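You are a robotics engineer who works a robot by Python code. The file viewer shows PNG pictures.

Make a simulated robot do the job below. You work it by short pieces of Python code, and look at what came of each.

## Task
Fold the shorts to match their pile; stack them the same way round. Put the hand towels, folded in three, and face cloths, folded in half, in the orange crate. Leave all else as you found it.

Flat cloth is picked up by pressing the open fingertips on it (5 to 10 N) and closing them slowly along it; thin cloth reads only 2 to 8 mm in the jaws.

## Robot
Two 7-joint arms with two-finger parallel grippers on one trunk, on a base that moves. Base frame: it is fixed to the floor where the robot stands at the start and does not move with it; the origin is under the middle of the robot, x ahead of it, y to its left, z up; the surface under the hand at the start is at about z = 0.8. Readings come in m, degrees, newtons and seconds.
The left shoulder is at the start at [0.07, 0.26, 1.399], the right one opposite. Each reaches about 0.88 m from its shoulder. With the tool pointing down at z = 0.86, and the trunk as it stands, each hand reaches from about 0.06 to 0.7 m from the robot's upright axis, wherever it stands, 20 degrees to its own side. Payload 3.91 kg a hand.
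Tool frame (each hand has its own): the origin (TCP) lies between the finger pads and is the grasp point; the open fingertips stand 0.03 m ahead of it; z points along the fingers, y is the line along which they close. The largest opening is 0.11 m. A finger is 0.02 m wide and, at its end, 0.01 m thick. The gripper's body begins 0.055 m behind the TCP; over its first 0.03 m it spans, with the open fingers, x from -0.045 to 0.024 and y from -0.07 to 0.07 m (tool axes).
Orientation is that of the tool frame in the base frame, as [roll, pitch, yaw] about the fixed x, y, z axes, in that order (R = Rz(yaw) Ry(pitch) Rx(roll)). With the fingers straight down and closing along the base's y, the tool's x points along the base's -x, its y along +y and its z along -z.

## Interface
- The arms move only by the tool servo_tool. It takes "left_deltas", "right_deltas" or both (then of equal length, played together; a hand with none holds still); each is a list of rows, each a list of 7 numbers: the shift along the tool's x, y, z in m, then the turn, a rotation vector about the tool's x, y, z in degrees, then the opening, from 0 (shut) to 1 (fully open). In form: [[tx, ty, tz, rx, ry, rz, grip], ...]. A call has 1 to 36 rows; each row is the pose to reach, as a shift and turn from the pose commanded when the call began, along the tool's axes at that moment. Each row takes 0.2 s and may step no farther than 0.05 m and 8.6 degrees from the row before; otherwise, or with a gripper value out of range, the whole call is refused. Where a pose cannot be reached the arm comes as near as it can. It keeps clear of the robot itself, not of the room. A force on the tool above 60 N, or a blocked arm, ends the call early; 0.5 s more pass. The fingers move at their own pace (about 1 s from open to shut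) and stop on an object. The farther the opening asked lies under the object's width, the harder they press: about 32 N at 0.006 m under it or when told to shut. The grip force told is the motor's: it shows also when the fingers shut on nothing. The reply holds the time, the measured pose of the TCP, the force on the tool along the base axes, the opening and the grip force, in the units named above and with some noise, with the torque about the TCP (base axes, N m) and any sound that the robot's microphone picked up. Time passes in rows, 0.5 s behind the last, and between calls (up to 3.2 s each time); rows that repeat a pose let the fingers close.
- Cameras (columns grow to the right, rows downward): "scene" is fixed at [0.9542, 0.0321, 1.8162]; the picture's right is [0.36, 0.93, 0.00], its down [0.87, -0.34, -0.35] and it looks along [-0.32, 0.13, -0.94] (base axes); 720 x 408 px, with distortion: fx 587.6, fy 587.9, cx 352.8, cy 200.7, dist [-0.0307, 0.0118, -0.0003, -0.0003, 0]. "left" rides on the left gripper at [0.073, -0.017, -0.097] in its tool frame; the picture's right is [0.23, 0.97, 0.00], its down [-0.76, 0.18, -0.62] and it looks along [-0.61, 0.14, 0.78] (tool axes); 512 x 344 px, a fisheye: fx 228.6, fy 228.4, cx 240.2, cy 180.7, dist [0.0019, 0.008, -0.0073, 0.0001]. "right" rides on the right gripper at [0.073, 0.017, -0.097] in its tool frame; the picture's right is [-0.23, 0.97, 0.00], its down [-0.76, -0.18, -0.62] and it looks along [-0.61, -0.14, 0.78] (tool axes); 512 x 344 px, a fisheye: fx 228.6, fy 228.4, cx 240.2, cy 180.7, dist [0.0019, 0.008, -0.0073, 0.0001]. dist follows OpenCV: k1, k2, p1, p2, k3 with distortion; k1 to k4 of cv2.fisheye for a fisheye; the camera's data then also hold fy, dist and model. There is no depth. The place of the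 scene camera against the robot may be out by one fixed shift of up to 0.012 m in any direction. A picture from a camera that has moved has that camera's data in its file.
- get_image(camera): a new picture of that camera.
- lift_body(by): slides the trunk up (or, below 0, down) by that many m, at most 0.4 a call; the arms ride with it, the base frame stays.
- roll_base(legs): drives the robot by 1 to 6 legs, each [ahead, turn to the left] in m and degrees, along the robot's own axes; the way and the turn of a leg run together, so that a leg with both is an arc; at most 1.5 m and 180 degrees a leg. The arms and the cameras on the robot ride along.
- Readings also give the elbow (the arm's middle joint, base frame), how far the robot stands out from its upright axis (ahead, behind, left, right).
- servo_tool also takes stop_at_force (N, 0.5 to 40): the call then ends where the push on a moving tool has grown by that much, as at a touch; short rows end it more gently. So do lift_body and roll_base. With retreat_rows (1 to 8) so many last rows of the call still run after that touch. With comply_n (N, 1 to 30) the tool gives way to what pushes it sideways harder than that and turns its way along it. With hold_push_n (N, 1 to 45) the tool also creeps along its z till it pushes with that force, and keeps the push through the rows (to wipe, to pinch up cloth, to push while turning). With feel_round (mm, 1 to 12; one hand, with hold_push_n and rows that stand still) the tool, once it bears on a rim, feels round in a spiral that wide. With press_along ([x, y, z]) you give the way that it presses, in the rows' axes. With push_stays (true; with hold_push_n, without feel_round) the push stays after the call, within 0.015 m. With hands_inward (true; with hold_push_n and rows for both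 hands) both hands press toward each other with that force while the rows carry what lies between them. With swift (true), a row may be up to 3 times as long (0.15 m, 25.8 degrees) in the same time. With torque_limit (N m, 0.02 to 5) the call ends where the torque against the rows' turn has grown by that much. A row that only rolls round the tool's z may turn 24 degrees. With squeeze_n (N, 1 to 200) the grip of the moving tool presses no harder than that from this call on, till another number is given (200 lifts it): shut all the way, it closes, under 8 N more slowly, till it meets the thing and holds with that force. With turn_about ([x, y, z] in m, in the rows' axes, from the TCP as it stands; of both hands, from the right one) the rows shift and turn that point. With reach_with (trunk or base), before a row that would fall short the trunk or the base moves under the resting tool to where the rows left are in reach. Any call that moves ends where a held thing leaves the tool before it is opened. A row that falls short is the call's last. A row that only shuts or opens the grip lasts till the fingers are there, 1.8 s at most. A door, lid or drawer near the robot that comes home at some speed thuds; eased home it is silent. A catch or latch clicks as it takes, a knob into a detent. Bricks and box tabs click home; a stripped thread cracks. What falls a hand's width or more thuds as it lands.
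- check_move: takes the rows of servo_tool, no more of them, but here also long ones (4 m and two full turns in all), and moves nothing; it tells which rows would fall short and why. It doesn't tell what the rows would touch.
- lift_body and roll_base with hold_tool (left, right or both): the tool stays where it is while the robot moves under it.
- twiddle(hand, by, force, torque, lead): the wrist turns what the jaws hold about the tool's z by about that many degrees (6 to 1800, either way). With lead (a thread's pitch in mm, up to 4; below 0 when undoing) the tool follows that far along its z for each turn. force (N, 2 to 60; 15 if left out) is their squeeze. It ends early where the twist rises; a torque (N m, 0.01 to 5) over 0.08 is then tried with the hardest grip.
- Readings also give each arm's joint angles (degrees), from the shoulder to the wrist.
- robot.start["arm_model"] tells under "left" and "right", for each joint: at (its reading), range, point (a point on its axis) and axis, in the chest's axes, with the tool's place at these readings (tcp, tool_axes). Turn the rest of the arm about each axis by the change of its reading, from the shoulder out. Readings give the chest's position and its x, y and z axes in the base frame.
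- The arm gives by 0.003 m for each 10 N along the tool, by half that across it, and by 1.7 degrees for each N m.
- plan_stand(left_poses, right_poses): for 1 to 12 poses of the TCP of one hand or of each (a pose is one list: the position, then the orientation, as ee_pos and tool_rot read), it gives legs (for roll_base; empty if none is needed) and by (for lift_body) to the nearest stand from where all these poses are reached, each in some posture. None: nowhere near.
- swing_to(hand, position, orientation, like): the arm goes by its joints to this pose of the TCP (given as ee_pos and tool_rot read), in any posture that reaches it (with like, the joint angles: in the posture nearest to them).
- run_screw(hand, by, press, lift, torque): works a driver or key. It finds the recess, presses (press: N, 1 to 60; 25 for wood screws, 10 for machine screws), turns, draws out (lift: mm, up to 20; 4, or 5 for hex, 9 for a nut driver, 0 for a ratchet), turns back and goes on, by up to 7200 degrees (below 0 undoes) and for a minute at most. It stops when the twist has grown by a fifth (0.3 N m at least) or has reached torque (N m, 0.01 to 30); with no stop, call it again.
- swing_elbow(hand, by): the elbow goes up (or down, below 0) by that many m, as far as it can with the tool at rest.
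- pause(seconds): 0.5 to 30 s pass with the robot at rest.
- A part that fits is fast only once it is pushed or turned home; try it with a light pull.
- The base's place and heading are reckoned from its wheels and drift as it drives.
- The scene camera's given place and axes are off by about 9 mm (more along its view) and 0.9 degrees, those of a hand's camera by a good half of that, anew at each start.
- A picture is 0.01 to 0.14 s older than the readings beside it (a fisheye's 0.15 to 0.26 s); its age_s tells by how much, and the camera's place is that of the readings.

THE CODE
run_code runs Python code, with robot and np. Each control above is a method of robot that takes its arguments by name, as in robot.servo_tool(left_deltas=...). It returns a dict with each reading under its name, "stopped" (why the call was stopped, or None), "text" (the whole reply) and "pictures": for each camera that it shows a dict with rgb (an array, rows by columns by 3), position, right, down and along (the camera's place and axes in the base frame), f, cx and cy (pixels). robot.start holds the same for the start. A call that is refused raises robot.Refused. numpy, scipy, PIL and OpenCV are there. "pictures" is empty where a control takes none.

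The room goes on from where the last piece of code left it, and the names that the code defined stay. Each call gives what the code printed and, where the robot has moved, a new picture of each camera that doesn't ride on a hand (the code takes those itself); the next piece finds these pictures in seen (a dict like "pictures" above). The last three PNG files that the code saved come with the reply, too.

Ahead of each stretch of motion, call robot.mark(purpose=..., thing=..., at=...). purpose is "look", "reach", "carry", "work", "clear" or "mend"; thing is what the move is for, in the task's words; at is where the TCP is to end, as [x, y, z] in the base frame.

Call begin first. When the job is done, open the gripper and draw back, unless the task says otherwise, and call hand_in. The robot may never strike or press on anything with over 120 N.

Request:
begin()

```text
The code runs in /workdir/runs/start0.
clock: 0.0
left_ee_pos: [0.6001, 0.2019, 0.945]
left_tool_rot: [-180.0, 0.0, -180.0]
left_wrist_force: [0.0, 0.0, 0.0]
left_moment: [0.0, 0.0, 0.0]
left_grip_width: 0.11
left_grip_force: 0.0
left_joint angles: [31.4, -3.4, -4.8, 71.8, -1.6, -103.4, 7.4]
left_elbow: [0.293, 0.235, 1.093]
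right_ee_pos: [0.5858, -0.2421, 1.0424]
right_tool_rot: [-180.0, 0.0, -180.0]
right_wrist_force: [0.0, 0.0, 0.0]
right_moment: [0.0, 0.0, 0.0]
right_grip_width: 0.11
right_grip_force: 0.1
right_joint angles: [90.1, 25.1, -111.1, 78.8, -69.4, 4.1, 144.5]
right_elbow: [0.425, -0.394, 1.389]
trunk travel left (down, up): [-0.909, 0.031]
robot x, y, heading: [-0.0021, 0.0018, 0.3]
stands out: [0.64, 0.28, 0.32, 0.48]
chest position: [0.0003, -0.0001, 1.3994]
chest axes: [[1.0, 0.0, -0.0002], [0.0, 1.0, 0.0001], [0.0002, -0.0001, 1.0]]
at 0 s; pictures: scene
```

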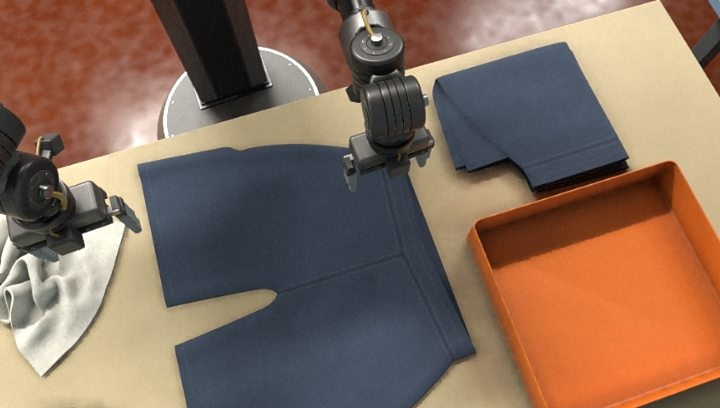

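```python
from PIL import Image
import cv2, json
print(robot.start.keys())
for k,v in robot.start.items():
    if k not in ('pictures','arm_model','text'): print(k,v)
print(robot.start['arm_model'])
def save(p,name,scale=2):
    im=Image.fromarray(p['rgb'])
    im=im.resize((im.width*scale,im.height*scale),Image.LANCZOS); im.save(name)
P={}
for c in ['scene','left','right']:
    r=robot.get_image(camera=c)
    P[c]=r['pictures'][c]
    print({k:v for k,v in P[c].items() if k!='rgb'})
    save(P[c],c+'.png')
```

```text
dict_keys(['stopped', 'text', 'clock', 'left_ee_pos', 'left_tool_rot', 'left_wrist_force', 'left_moment', 'left_grip_width', 'left_grip_force', 'left_joint angles', 'left_elbow', 'right_ee_pos', 'right_tool_rot', 'right_wrist_force', 'right_moment', 'right_grip_width', 'right_grip_force', 'right_joint angles', 'right_elbow', 'trunk travel left (down, up)', 'robot x, y, heading', 'stands out', 'chest position', 'chest axes', 'pictures', 'arm_model'])
stopped None
clock 0.0
left_ee_pos [0.6001, 0.2019, 0.945]
left_tool_rot [-180.0, 0.0, -180.0]
left_wrist_force [0.0, 0.0, 0.0]
left_moment [0.0, 0.0, 0.0]
left_grip_width 0.11
left_grip_force 0.0
left_joint angles [31.4, -3.4, -4.8, 71.8, -1.6, -103.4, 7.4]
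left_elbow [0.293, 0.235, 1.093]
right_ee_pos [0.5858, -0.2421, 1.0424]
right_tool_rot [-180.0, 0.0, -180.0]
right_wrist_force [0.0, 0.0, 0.0]
right_moment [0.0, 0.0, 0.0]
right_grip_width 0.11
right_grip_force 0.1
right_joint angles [90.1, 25.1, -111.1, 78.8, -69.4, 4.1, 144.5]
right_elbow [0.425, -0.394, 1.389]
trunk travel left (down, up) [-0.909, 0.031]
robot x, y, heading [-0.0021, 0.0018, 0.3]
stands out [0.64, 0.28, 0.32, 0.48]
chest position [0.0003, -0.0001, 1.3994]
chest axes [[1.0, 0.0, -0.0002], [0.0, 1.0, 0.0001], [0.0002, -0.0001, 1.0]]
{'left': {'at': [31.44, -3.39, -4.75, 71.83, -1.62, -103.42, 7.41], 'range': [[-66.0, 170.0], [-23.0, 147.0], [-147.0, 147.0], [2.0, 144.0], [-84.0, 84.0], [-115.0, 115.0], [-172.0, 172.0]], 'point': [[0.0697, 0.1879, 0.0001], [0.0697, 0.2602, 0.0001], [0.1288, 0.2535, -0.0966], [0.2931, 0.2353, -0.3059], [0.5248, 0.2118, -0.2821], [0.5996, 0.2021, -0.2641], [0.5996, 0.2021, -0.3191]], 'axis': [[0.0, -1.0, 0.0001], [0.8531, 0.0, 0.5217], [-0.5208, 0.0592, 0.8516], [-0.1015, -0.9948, 0.0071], [-0.2306, 0.0305, 0.9726], [-0.1287, -0.9917, 0.0006], [-0.0005, 0.0006, 1.0]], 'slides': [False, False, False, False, False, False, False], 'tcp': [0.5997, 0.202, -0.4541], 'tool_axes': [[-1.0, -0.0003, -0.0005], [-0.0003, 1.0, -0.0006], [0.0005, -0.0006, -1.0]]}, 'right': {'at': [90.14, 25.07, -111.06, 78.83, -69.4, 4.12, 144.5], 'range': [[-66.0, 170.0], [-23.0, 147.0], [-147.0, 147.0], [2.0, 144.0], [-84.0, 84.0], [-115.0, 115.0], [-172.0, 172.0]], 'point': [[0.0697, -0.1877, 0.0001], [0.0697, -0.2601, 0.0001], [0.1725, -0.3082, 0.0004], [0.4248, -0.3942, -0.0101], [0.5809, -0.2387, -0.0893], [0.5854, -0.242, -0.1666], [0.5854, -0.242, -0.2216]], 'axis': [[0.0, -1.0, 0.0001], [0.0027, -0.0001, -1.0], [0.9058, -0.4237, 0.0025], [0.1497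, 0.3255, 0.9336], [0.8119, -0.5794, 0.0718], [0.5809, 0.814, 0.0], [0.0, 0.0, -1.0]], 'slides': [False, False, False, False, False, False, False], 'tcp': [0.5854, -0.242, -0.3566], 'tool_axes': [[-1.0, 0.0003, 0.0], [0.0003, 1.0, 0.0], [0.0, 0.0, -1.0]]}}
{'position': array([0.9542, 0.0321, 1.8162]), 'right': array([0.3635, 0.9316, 0.    ]), 'down': array([ 0.8744, -0.3411, -0.3452]), 'along': array([-0.3216,  0.1255, -0.9385]), 'f': 587.6, 'cx': 352.8, 'cy': 200.7, 'fy': 587.9, 'dist': array([-0.0307,  0.0118, -0.0003, -0.0003,  0.    ]), 'model': 'radial', 'age_s': 0.043}
{'position': array([0.5261, 0.1864, 1.0424]), 'right': array([-2.285e-01,  9.736e-01,  4.000e-04]), 'down': array([0.7617, 0.1785, 0.6228]), 'along': array([ 0.6062,  0.1426, -0.7824]), 'f': 228.6, 'cx': 240.2, 'cy': 180.7, 'fy': 228.4, 'dist': array([ 0.0019,  0.008 , -0.0073,  0.0001]), 'model': 'fisheye', 'age_s': 0.178}
{'position': array([ 0.5132, -0.225 ,  1.1393]), 'right': array([2.265e-01, 9.740e-01, 9.000e-04]), 'down': array([ 0.7625, -0.1779,  0.622 ]), 'along': array([ 0.606 , -0.1401, -0.783 ]), 'f': 228.6, 'cx': 240.2, 'cy': 180.7, 'fy': 228.4, 'dist': array([ 0.0019,  0.008 , -0.0073,  0.0001]), 'model': 'fisheye', 'age_s': 0.195}
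at 0 s; pictures: scene.png, left.png, right.png
```

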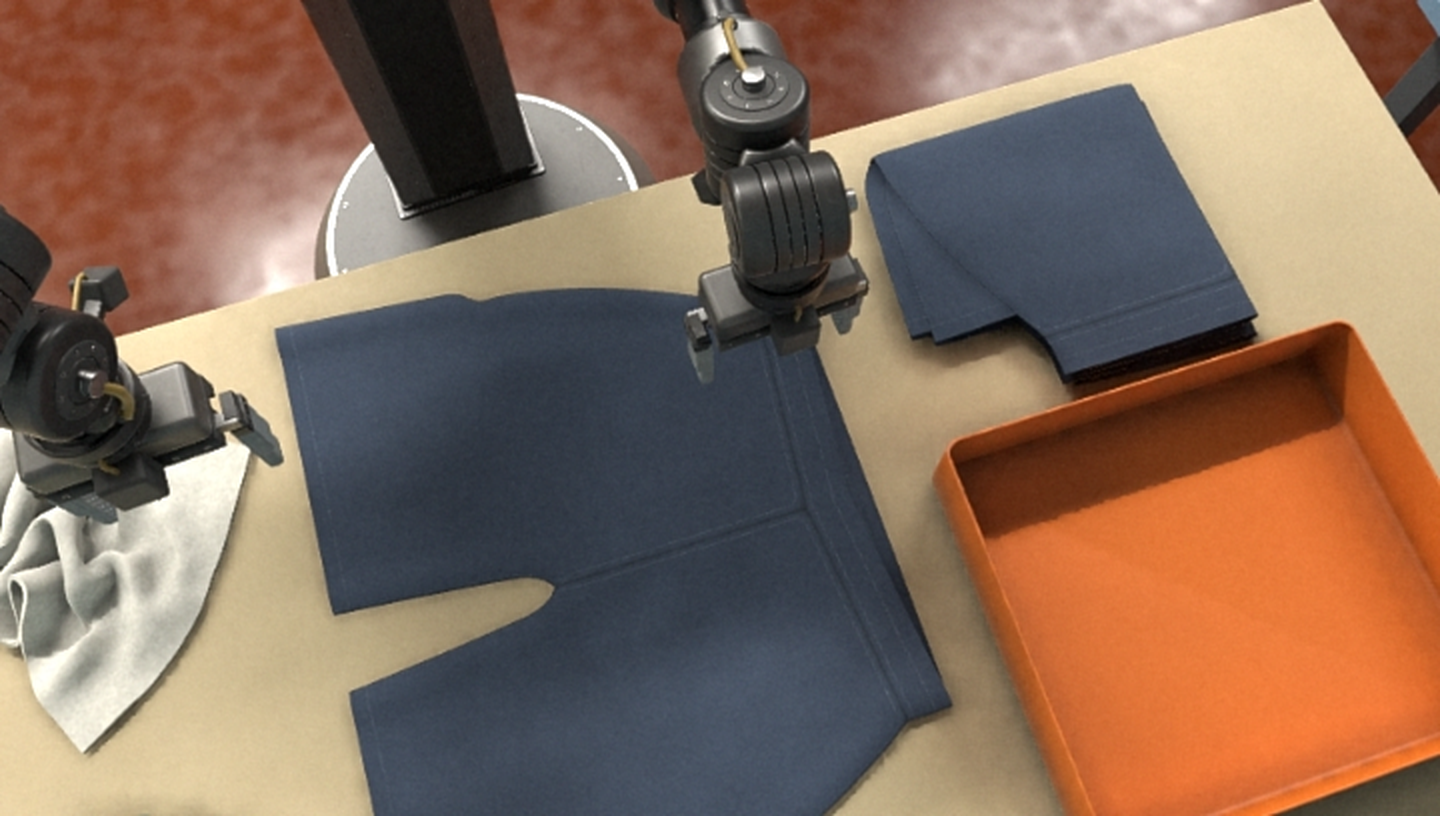

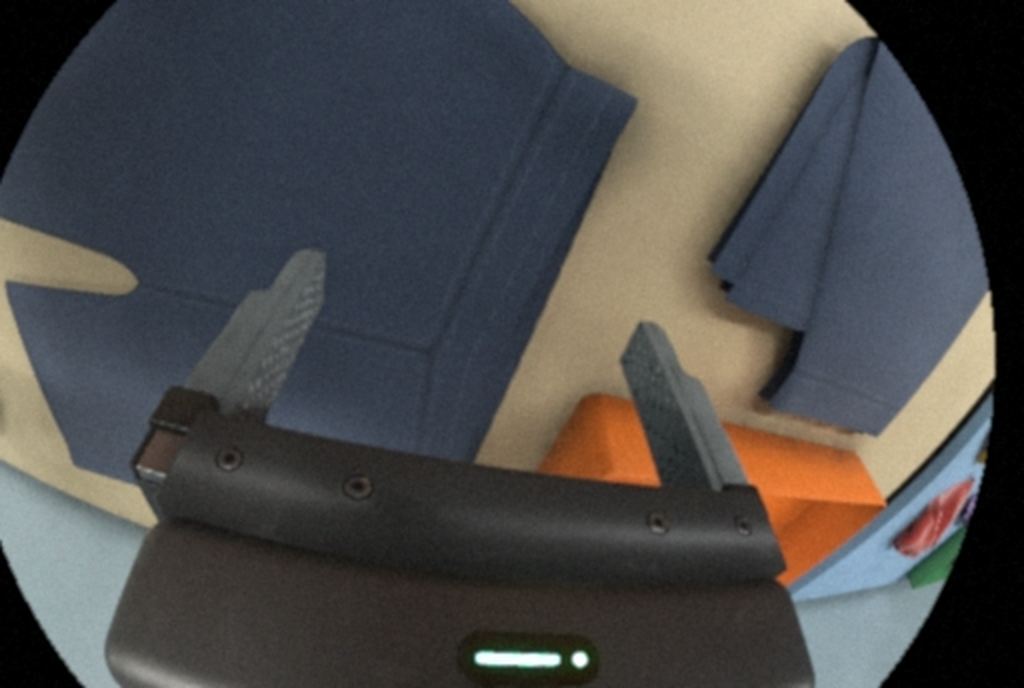

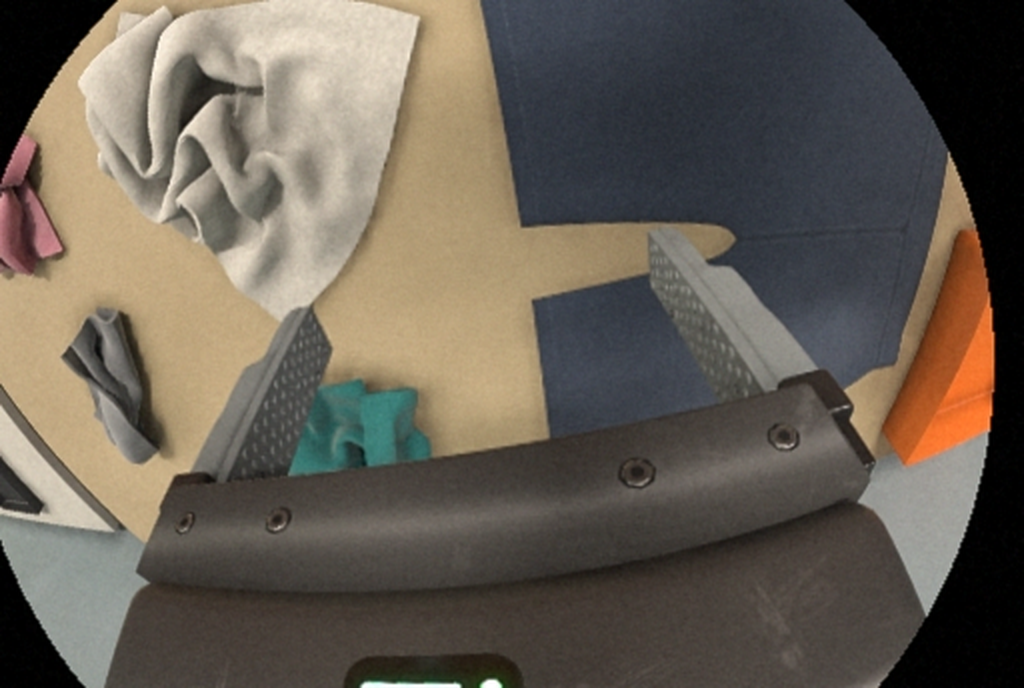

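```python
from scipy.spatial.transform import Rotation as Rot
def proj(p,X):
    X=np.asarray(X,float); sh=X.shape[:-1]; X=X.reshape(-1,3)-p['position']
    c=np.stack([X@p['right'],X@p['down'],X@p['along']],-1)
    d=p['dist']
    if p['model']=='fisheye':
        r=np.hypot(c[:,0],c[:,1]); th=np.arctan2(r,c[:,2])
        td=th*(1+d[0]*th**2+d[1]*th**4+d[2]*th**6+d[3]*th**8)
        s=td/np.maximum(r,1e-9); u=c[:,0]*s; v=c[:,1]*s
        bad=th>1.25
    else:
        x=c[:,0]/c[:,2]; y=c[:,1]/c[:,2]; r2=x*x+y*y
        k=1+d[0]*r2+d[1]*r2**2+d[4]*r2**3
        u=x*k+2*d[2]*x*y+d[3]*(r2+2*x*x); v=y*k+d[2]*(r2+2*y*y)+2*d[3]*x*y
        bad=(c[:,2]<=0)|(r2>1)
    o=np.stack([p['f']*u+p['cx'],p['fy']*v+p['cy']],-1); o[bad]=-1e4
    return o.reshape(sh+(2,))
def ray(p,uv):
    uv=np.asarray(uv,float).reshape(-1,1,2)
    K=np.array([[p['f'],0,p['cx']],[0,p['fy'],p['cy']],[0,0,1]])
    if p['model']=='fisheye':
        xy=(uv.reshape(-1,2)-[p['cx'],p['cy']])/[p['f'],p['fy']]
        td=np.hypot(xy[:,0],xy[:,1]); th=td.copy(); d=p['dist']
        for i in range(20): th=td/(1+d[0]*th**2+d[1]*th**4+d[2]*th**6+d[3]*th**8)
        s=np.sin(th)/np.maximum(td,1e-9)
        c=np.stack([xy[:,0]*s,xy[:,1]*s,np.cos(th)],-1)
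    else:
        xy=cv2.undistortPoints(uv,K,np.array(p['dist'])).reshape(-1,2)
        c=np.concatenate([xy,np.ones((len(xy),1))],1)
    D=c[:,0:1]*p['right']+c[:,1:2]*p['down']+c[:,2:3]*p['along']
    return D/np.linalg.norm(D,axis=1,keepdims=True)
def back(p,uv,z=0.8):
    D=ray(p,uv); t=(z-p['position'][2])/D[:,2]
    return p['position']+D*t[:,None]
def tri(obs):
    A=np.zeros((3,3));b=np.zeros(3)
    for p,uv in obs:
        d=ray(p,uv)[0]; M=np.eye(3)-np.outer(d,d); A+=M;b+=M@p['position']
    X=np.linalg.solve(A,b)
    return X,[np.round(proj(p,X)-np.array(uv),1) for p,uv in obs]
def top(p,xr=(0.2,1.1),yr=(-0.9,0.9),z=0.8,res=0.00125,grid=0.1,gain=1.0,name=None,pts=None):
    # picture: right = +y, down = +x
    xs=np.arange(xr[0],xr[1],res); ys=np.arange(yr[0],yr[1],res)
    Y,X=np.meshgrid(ys,xs)
    uv=proj(p,np.stack([X,Y,np.full_like(X,z)],-1)).astype(np.float32)
    im=cv2.remap(p['rgb'],uv[...,0],uv[...,1],cv2.INTER_CUBIC)
    im=np.clip(im.astype(float)*gain,0,255).astype(np.uint8)
    if grid:
        ov=im.copy()
        for x in np.arange(np.ceil(xr[0]/grid)*grid,xr[1],grid):
            r=int(round((x-xr[0])/res)); cv2.line(ov,(0,r),(im.shape[1],r),(255,255,0),1); cv2.putText(im,'%.2f'%x,(2,r-2),0,0.45,(255,255,255),1); cv2.putText(ov,'%.2f'%x,(2,r-2),0,0.45,(255,255,255),1)
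        for y in np.arange(np.ceil(yr[0]/grid)*grid,yr[1],grid):
            c=int(round((y-yr[0])/res)); cv2.line(ov,(c,0),(c,im.shape[0]),(255,255,0),1); cv2.putText(im,'%.2f'%y,(c+2,12),0,0.45,(255,255,255),1); cv2.putText(ov,'%.2f'%y,(c+2,12),0,0.45,(255,255,255),1)
        im=cv2.addWeighted(im,0.7,ov,0.3,0)
    if pts is not None:
        for q in pts: cv2.circle(im,(int(round((q[1]-yr[0])/res)),int(round((q[0]-xr[0])/res))),4,(255,0,0),1)
    if name: Image.fromarray(im).save(name)
    return im
top(P['scene'],name='t_scene.png',gain=1.2);top(P['left'],name='t_left.png',gain=1.2);top(P['right'],xr=(0.1,1.2),yr=(-1.2,0.6),name='t_right.png',gain=1.2);
```

```text
at 0 s; pictures: t_scene.png, t_left.png, t_right.png
```

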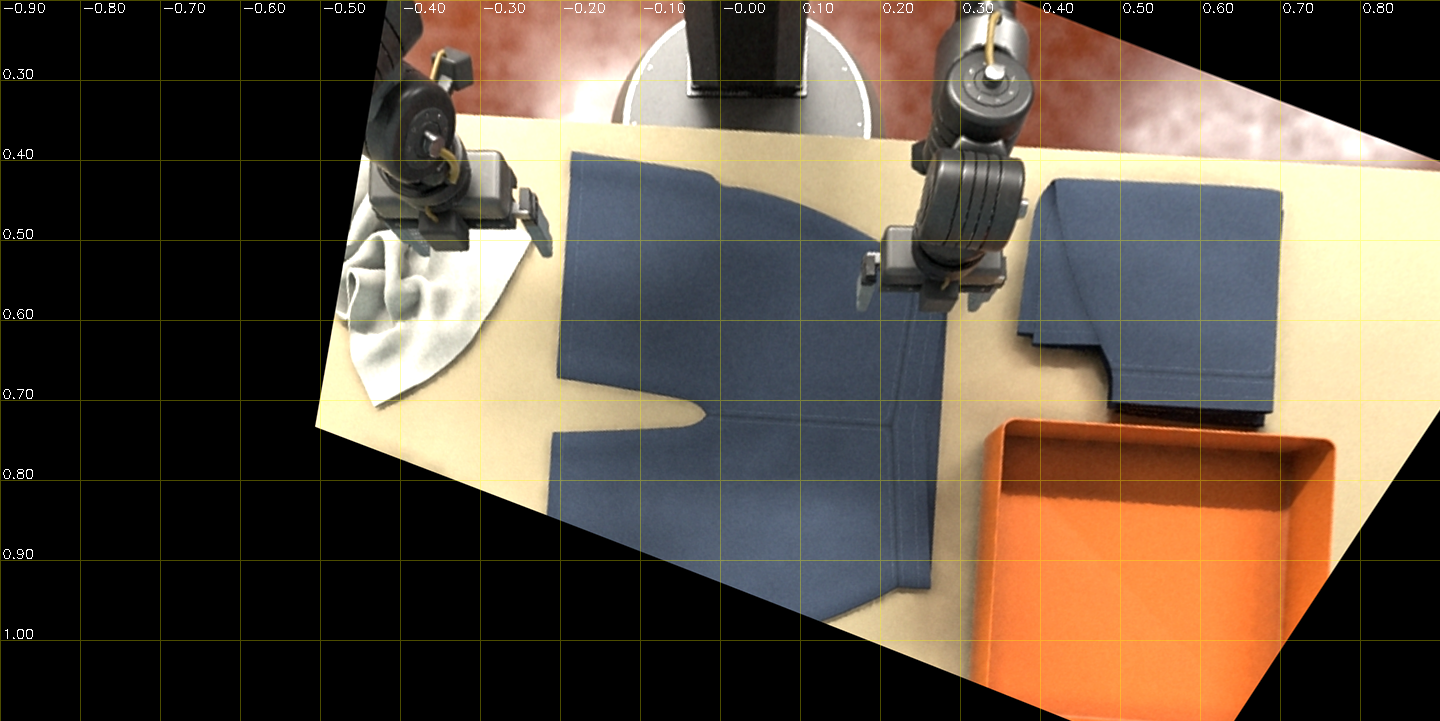

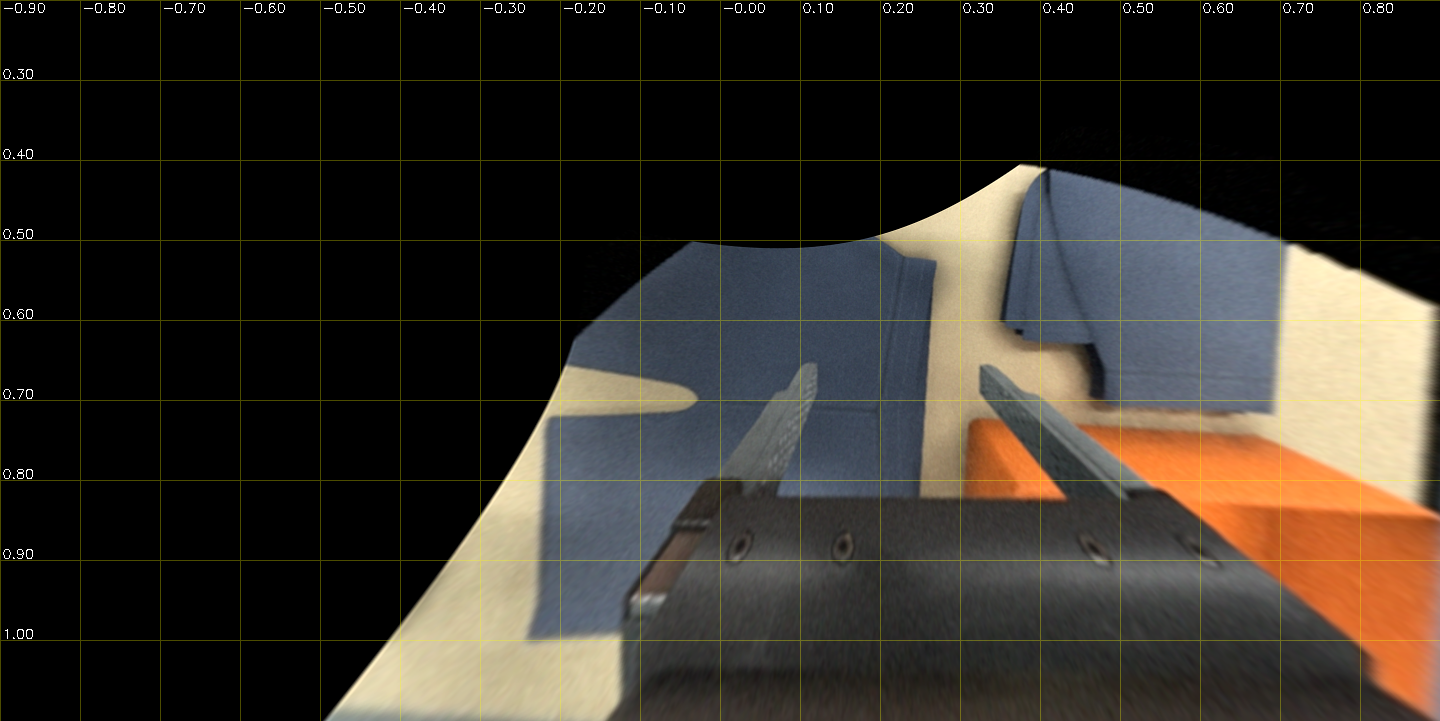

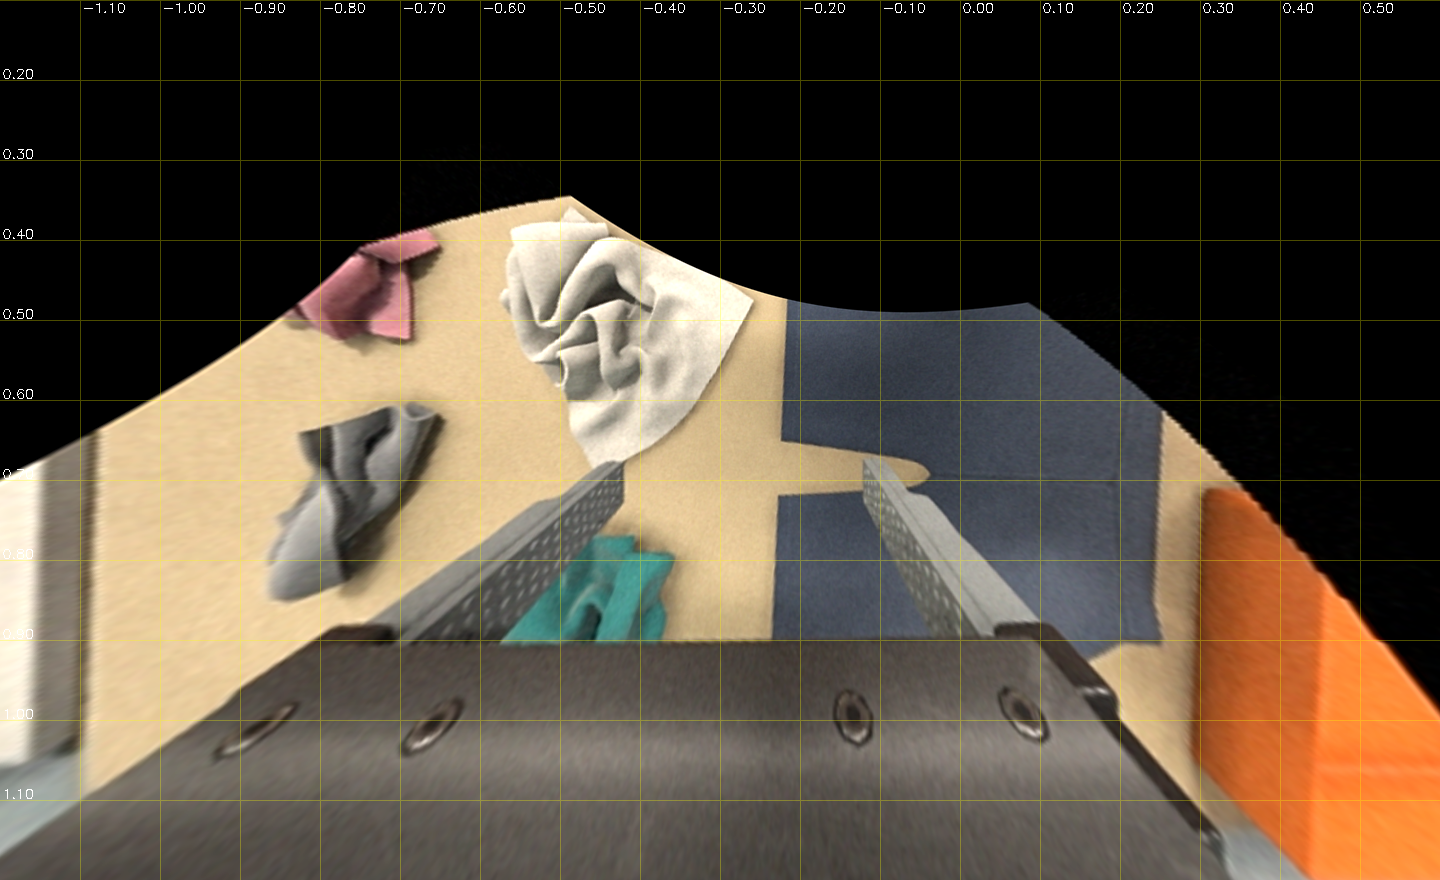

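```python
def avg(c,n=6):
    ps=[robot.get_image(camera=c)['pictures'][c] for i in range(n)]
    p=dict(ps[-1]); p['rgb']=np.mean([q['rgb'].astype(float) for q in ps],0).round().astype(np.uint8); return p
def crop(p,box,name,scale=5,gamma=1.0,gain=1.0):
    im=p['rgb'][box[1]:box[3],box[0]:box[2]].astype(float)/255
    im=np.clip(im*gain,0,1)**gamma*255
    im=Image.fromarray(im.astype(np.uint8)); im=im.resize((im.width*scale,im.height*scale),Image.BICUBIC); im.save(name)
for c in P: P[c]=avg(c)
P0=dict(P)
crop(P['scene'],(410,25,650,215),'a.png',6,0.7,1.6)
crop(P['left'],(330,0,512,240),'b.png',5,0.7,1.6)
crop(P['right'],(0,0,230,260),'c.png',5,0.9,1.1)
```

```text
at 0 s; pictures: a.png, b.png, c.png
```

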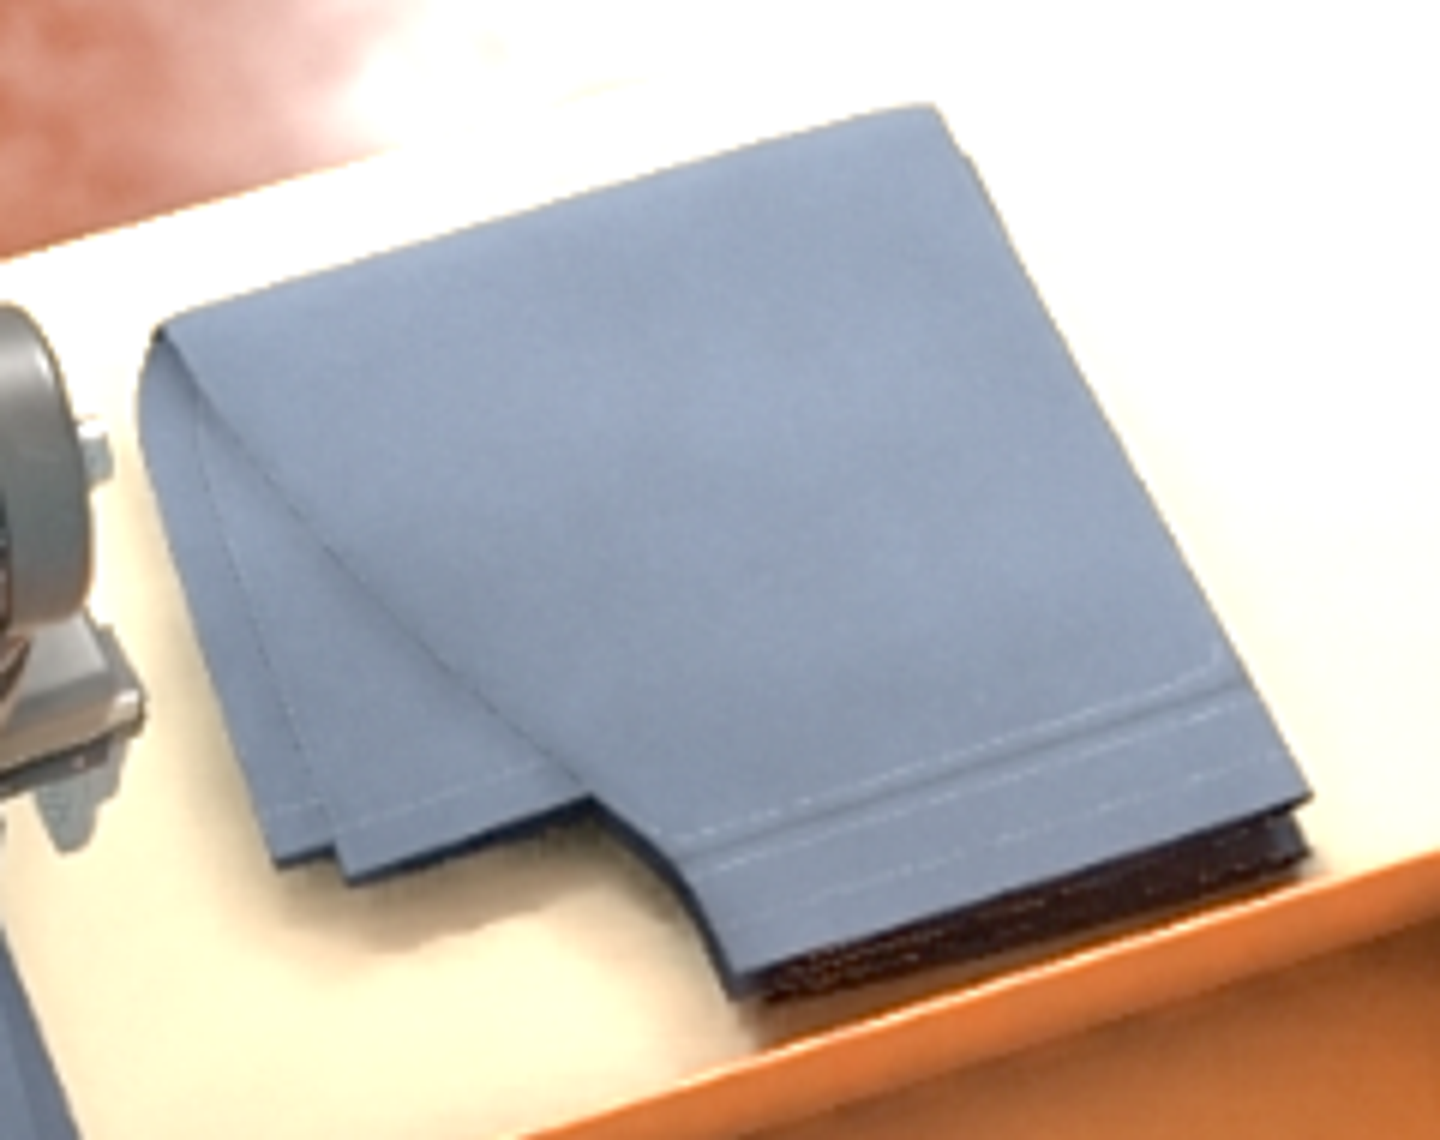

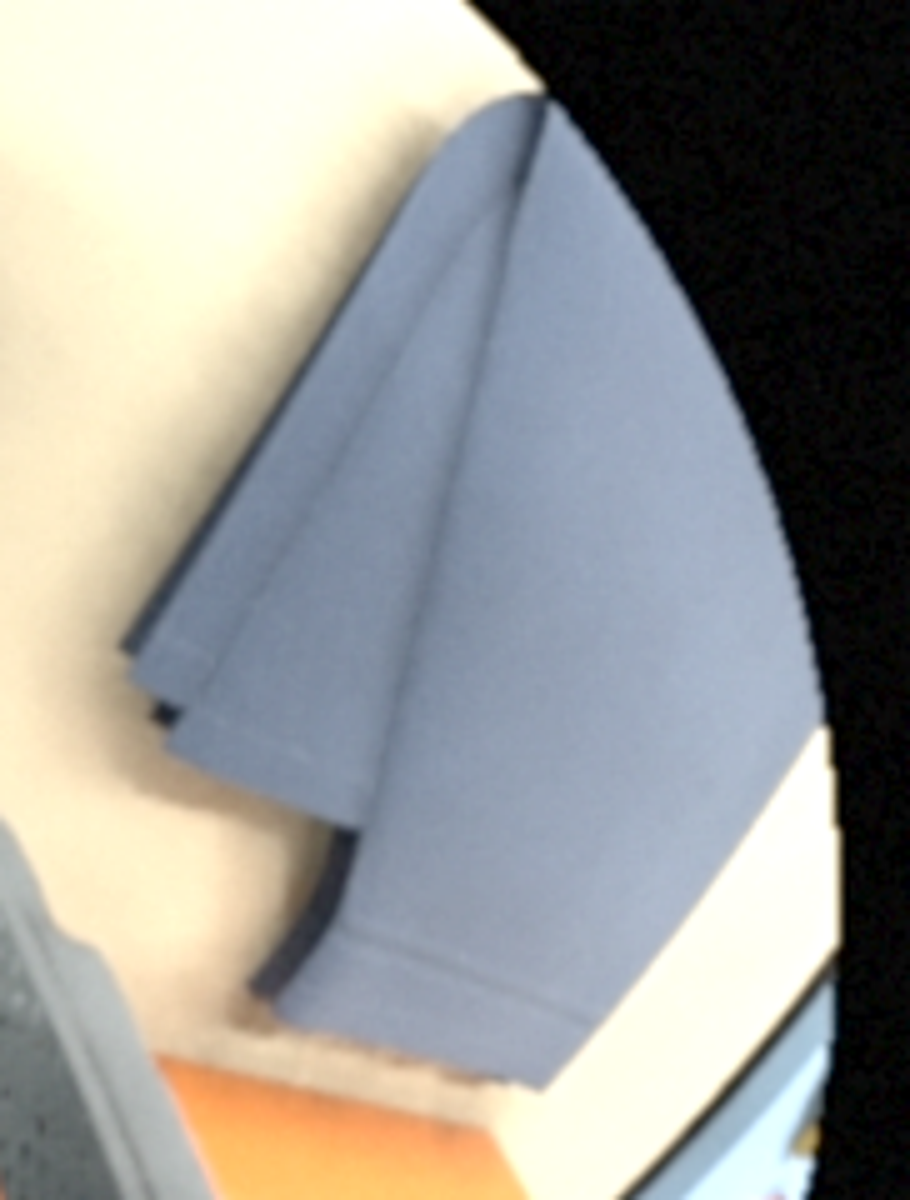

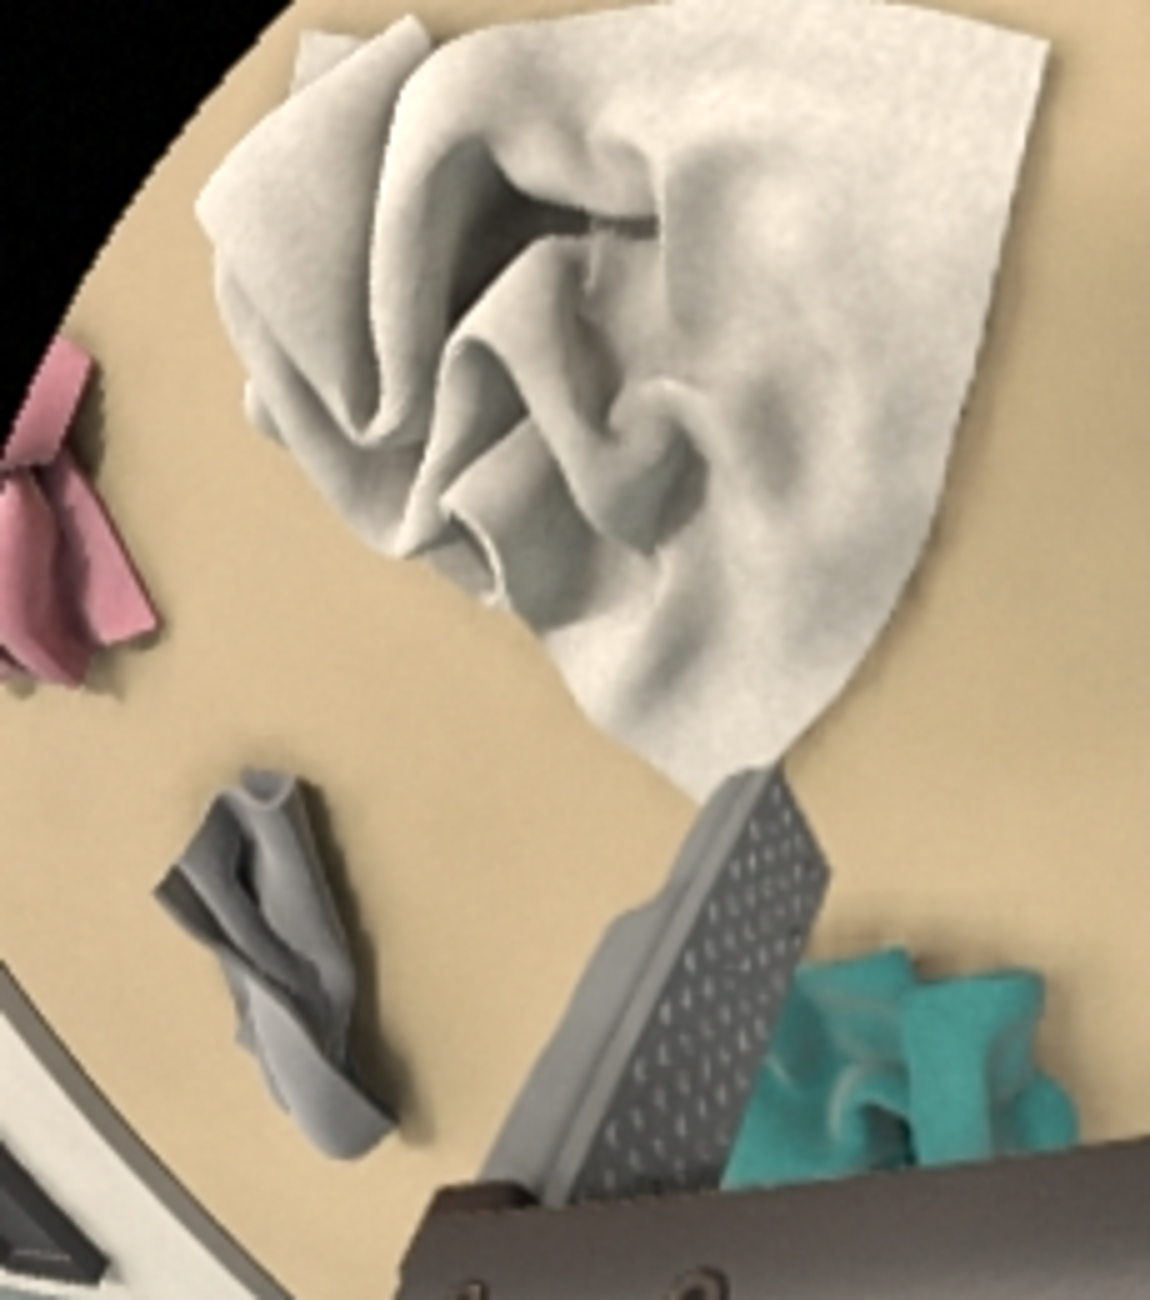

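```python
import time
def cs(pt,box,s): return (box[0]+(pt[0]+0.5)/s-0.5, box[1]+(pt[1]+0.5)/s-0.5)
A=lambda *p:cs(p,(410,25),6); B=lambda *p:cs(p,(330,0),5); H=lambda *p:cs(p,(0,0),2)
S,L,R=P['scene'],P['left'],P['right']
for n,o in dict(
 pile_waist_c=[(S,A(1312,797)),(L,B(543,1088))],
 pile_waist_s=[(S,A(733,978)),(L,B(272,1018))],
 pile_hem1=[(S,A(275,862)),(L,B(133,682))],
 pile_hem2=[(S,A(348,880)),(L,B(168,750))],
 pile_fold_s=[(S,A(160,328)),(L,B(548,97))],
 crotch=[(S,H(555,589)),(L,H(138,284)),(R,H(736,238))],
 farhem_in=[(S,H(350,692)),(L,H(6,282)),(R,H(532,300))],
 nearhem_in=[(S,H(334,614)),(R,H(521,227))],
 waistseam=[(S,H(803,510)),(L,H(432,350)),(R,H(908,229))],
 waist_far=[(S,H(952,707)),(R,H(896,364))],
 ).items():
    X,e=tri(o); print(n,X.round(4),e,[back(p,uv,0.8)[0,:2].round(3) for p,uv in o])
crop(S,(120,120,500,408),'a.png',4,0.8,2.0)
crop(L,(0,0,340,270),'b.png',4,0.8,2.0)
crop(R,(230,0,512,250),'c.png',5,0.8,2.0)
```

```text
pile_waist_c [0.7151 0.6897 0.7992] [array([-0. ,  0.1]), array([ 0.1, -0. ])] [array([0.715, 0.689]), array([0.715, 0.688])]
pile_waist_s [0.7046 0.4858 0.8007] [array([-0.6,  1. ]), array([ 1.2, -0. ])] [array([0.703, 0.488]), array([0.706, 0.484])]
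pile_hem1 [0.6126 0.3734 0.7848] [array([-1.1,  1.5]), array([2.5, 0.1])] [array([0.616, 0.372]), array([0.609, 0.359])]
pile_hem2 [0.6275 0.3919 0.7887] [array([-0.8,  1.2]), array([1.8, 0. ])] [array([0.629, 0.39 ]), array([0.624, 0.38 ])]
pile_fold_s [0.4077 0.427  0.7785] [array([-0.7, -3. ]), array([-2.5,  2.7])] [array([0.426, 0.417]), array([0.411, 0.41 ])]
crotch [ 0.7077 -0.0271  0.7859] [array([-6.3, -2.9]), array([ 6.3, -0.4]), array([0.9, 4.1])] [array([ 0.72 , -0.018]), array([ 0.7  , -0.028]), array([ 0.692, -0.037])]
farhem_in [ 0.7314 -0.2222  0.7865] [array([-6.8, -1.2]), array([ 3.1, -0. ]), array([3.2, 1.3])] [array([ 0.74 , -0.209]), array([ 0.722, -0.213]), array([ 0.719, -0.227])]
nearhem_in [ 0.663  -0.2182  0.7639] [array([-3. ,  2.1]), array([ 3.1, -1.9])] [array([ 0.671, -0.204]), array([ 0.651, -0.224])]
waistseam [0.7207 0.208  0.7863] [array([-4.9, -3.6]), array([7.7, 0.7]), array([-2.3,  4.1])] [array([0.733, 0.211]), array([0.711, 0.197]), array([0.703, 0.197])]
waist_far [0.9306 0.2719 0.7821] [array([ 1.8, -4.7]), array([-2.2,  1.7])] [array([0.937, 0.262]), array([0.906, 0.255])]
at 0 s; pictures: a.png, b.png, c.png
```

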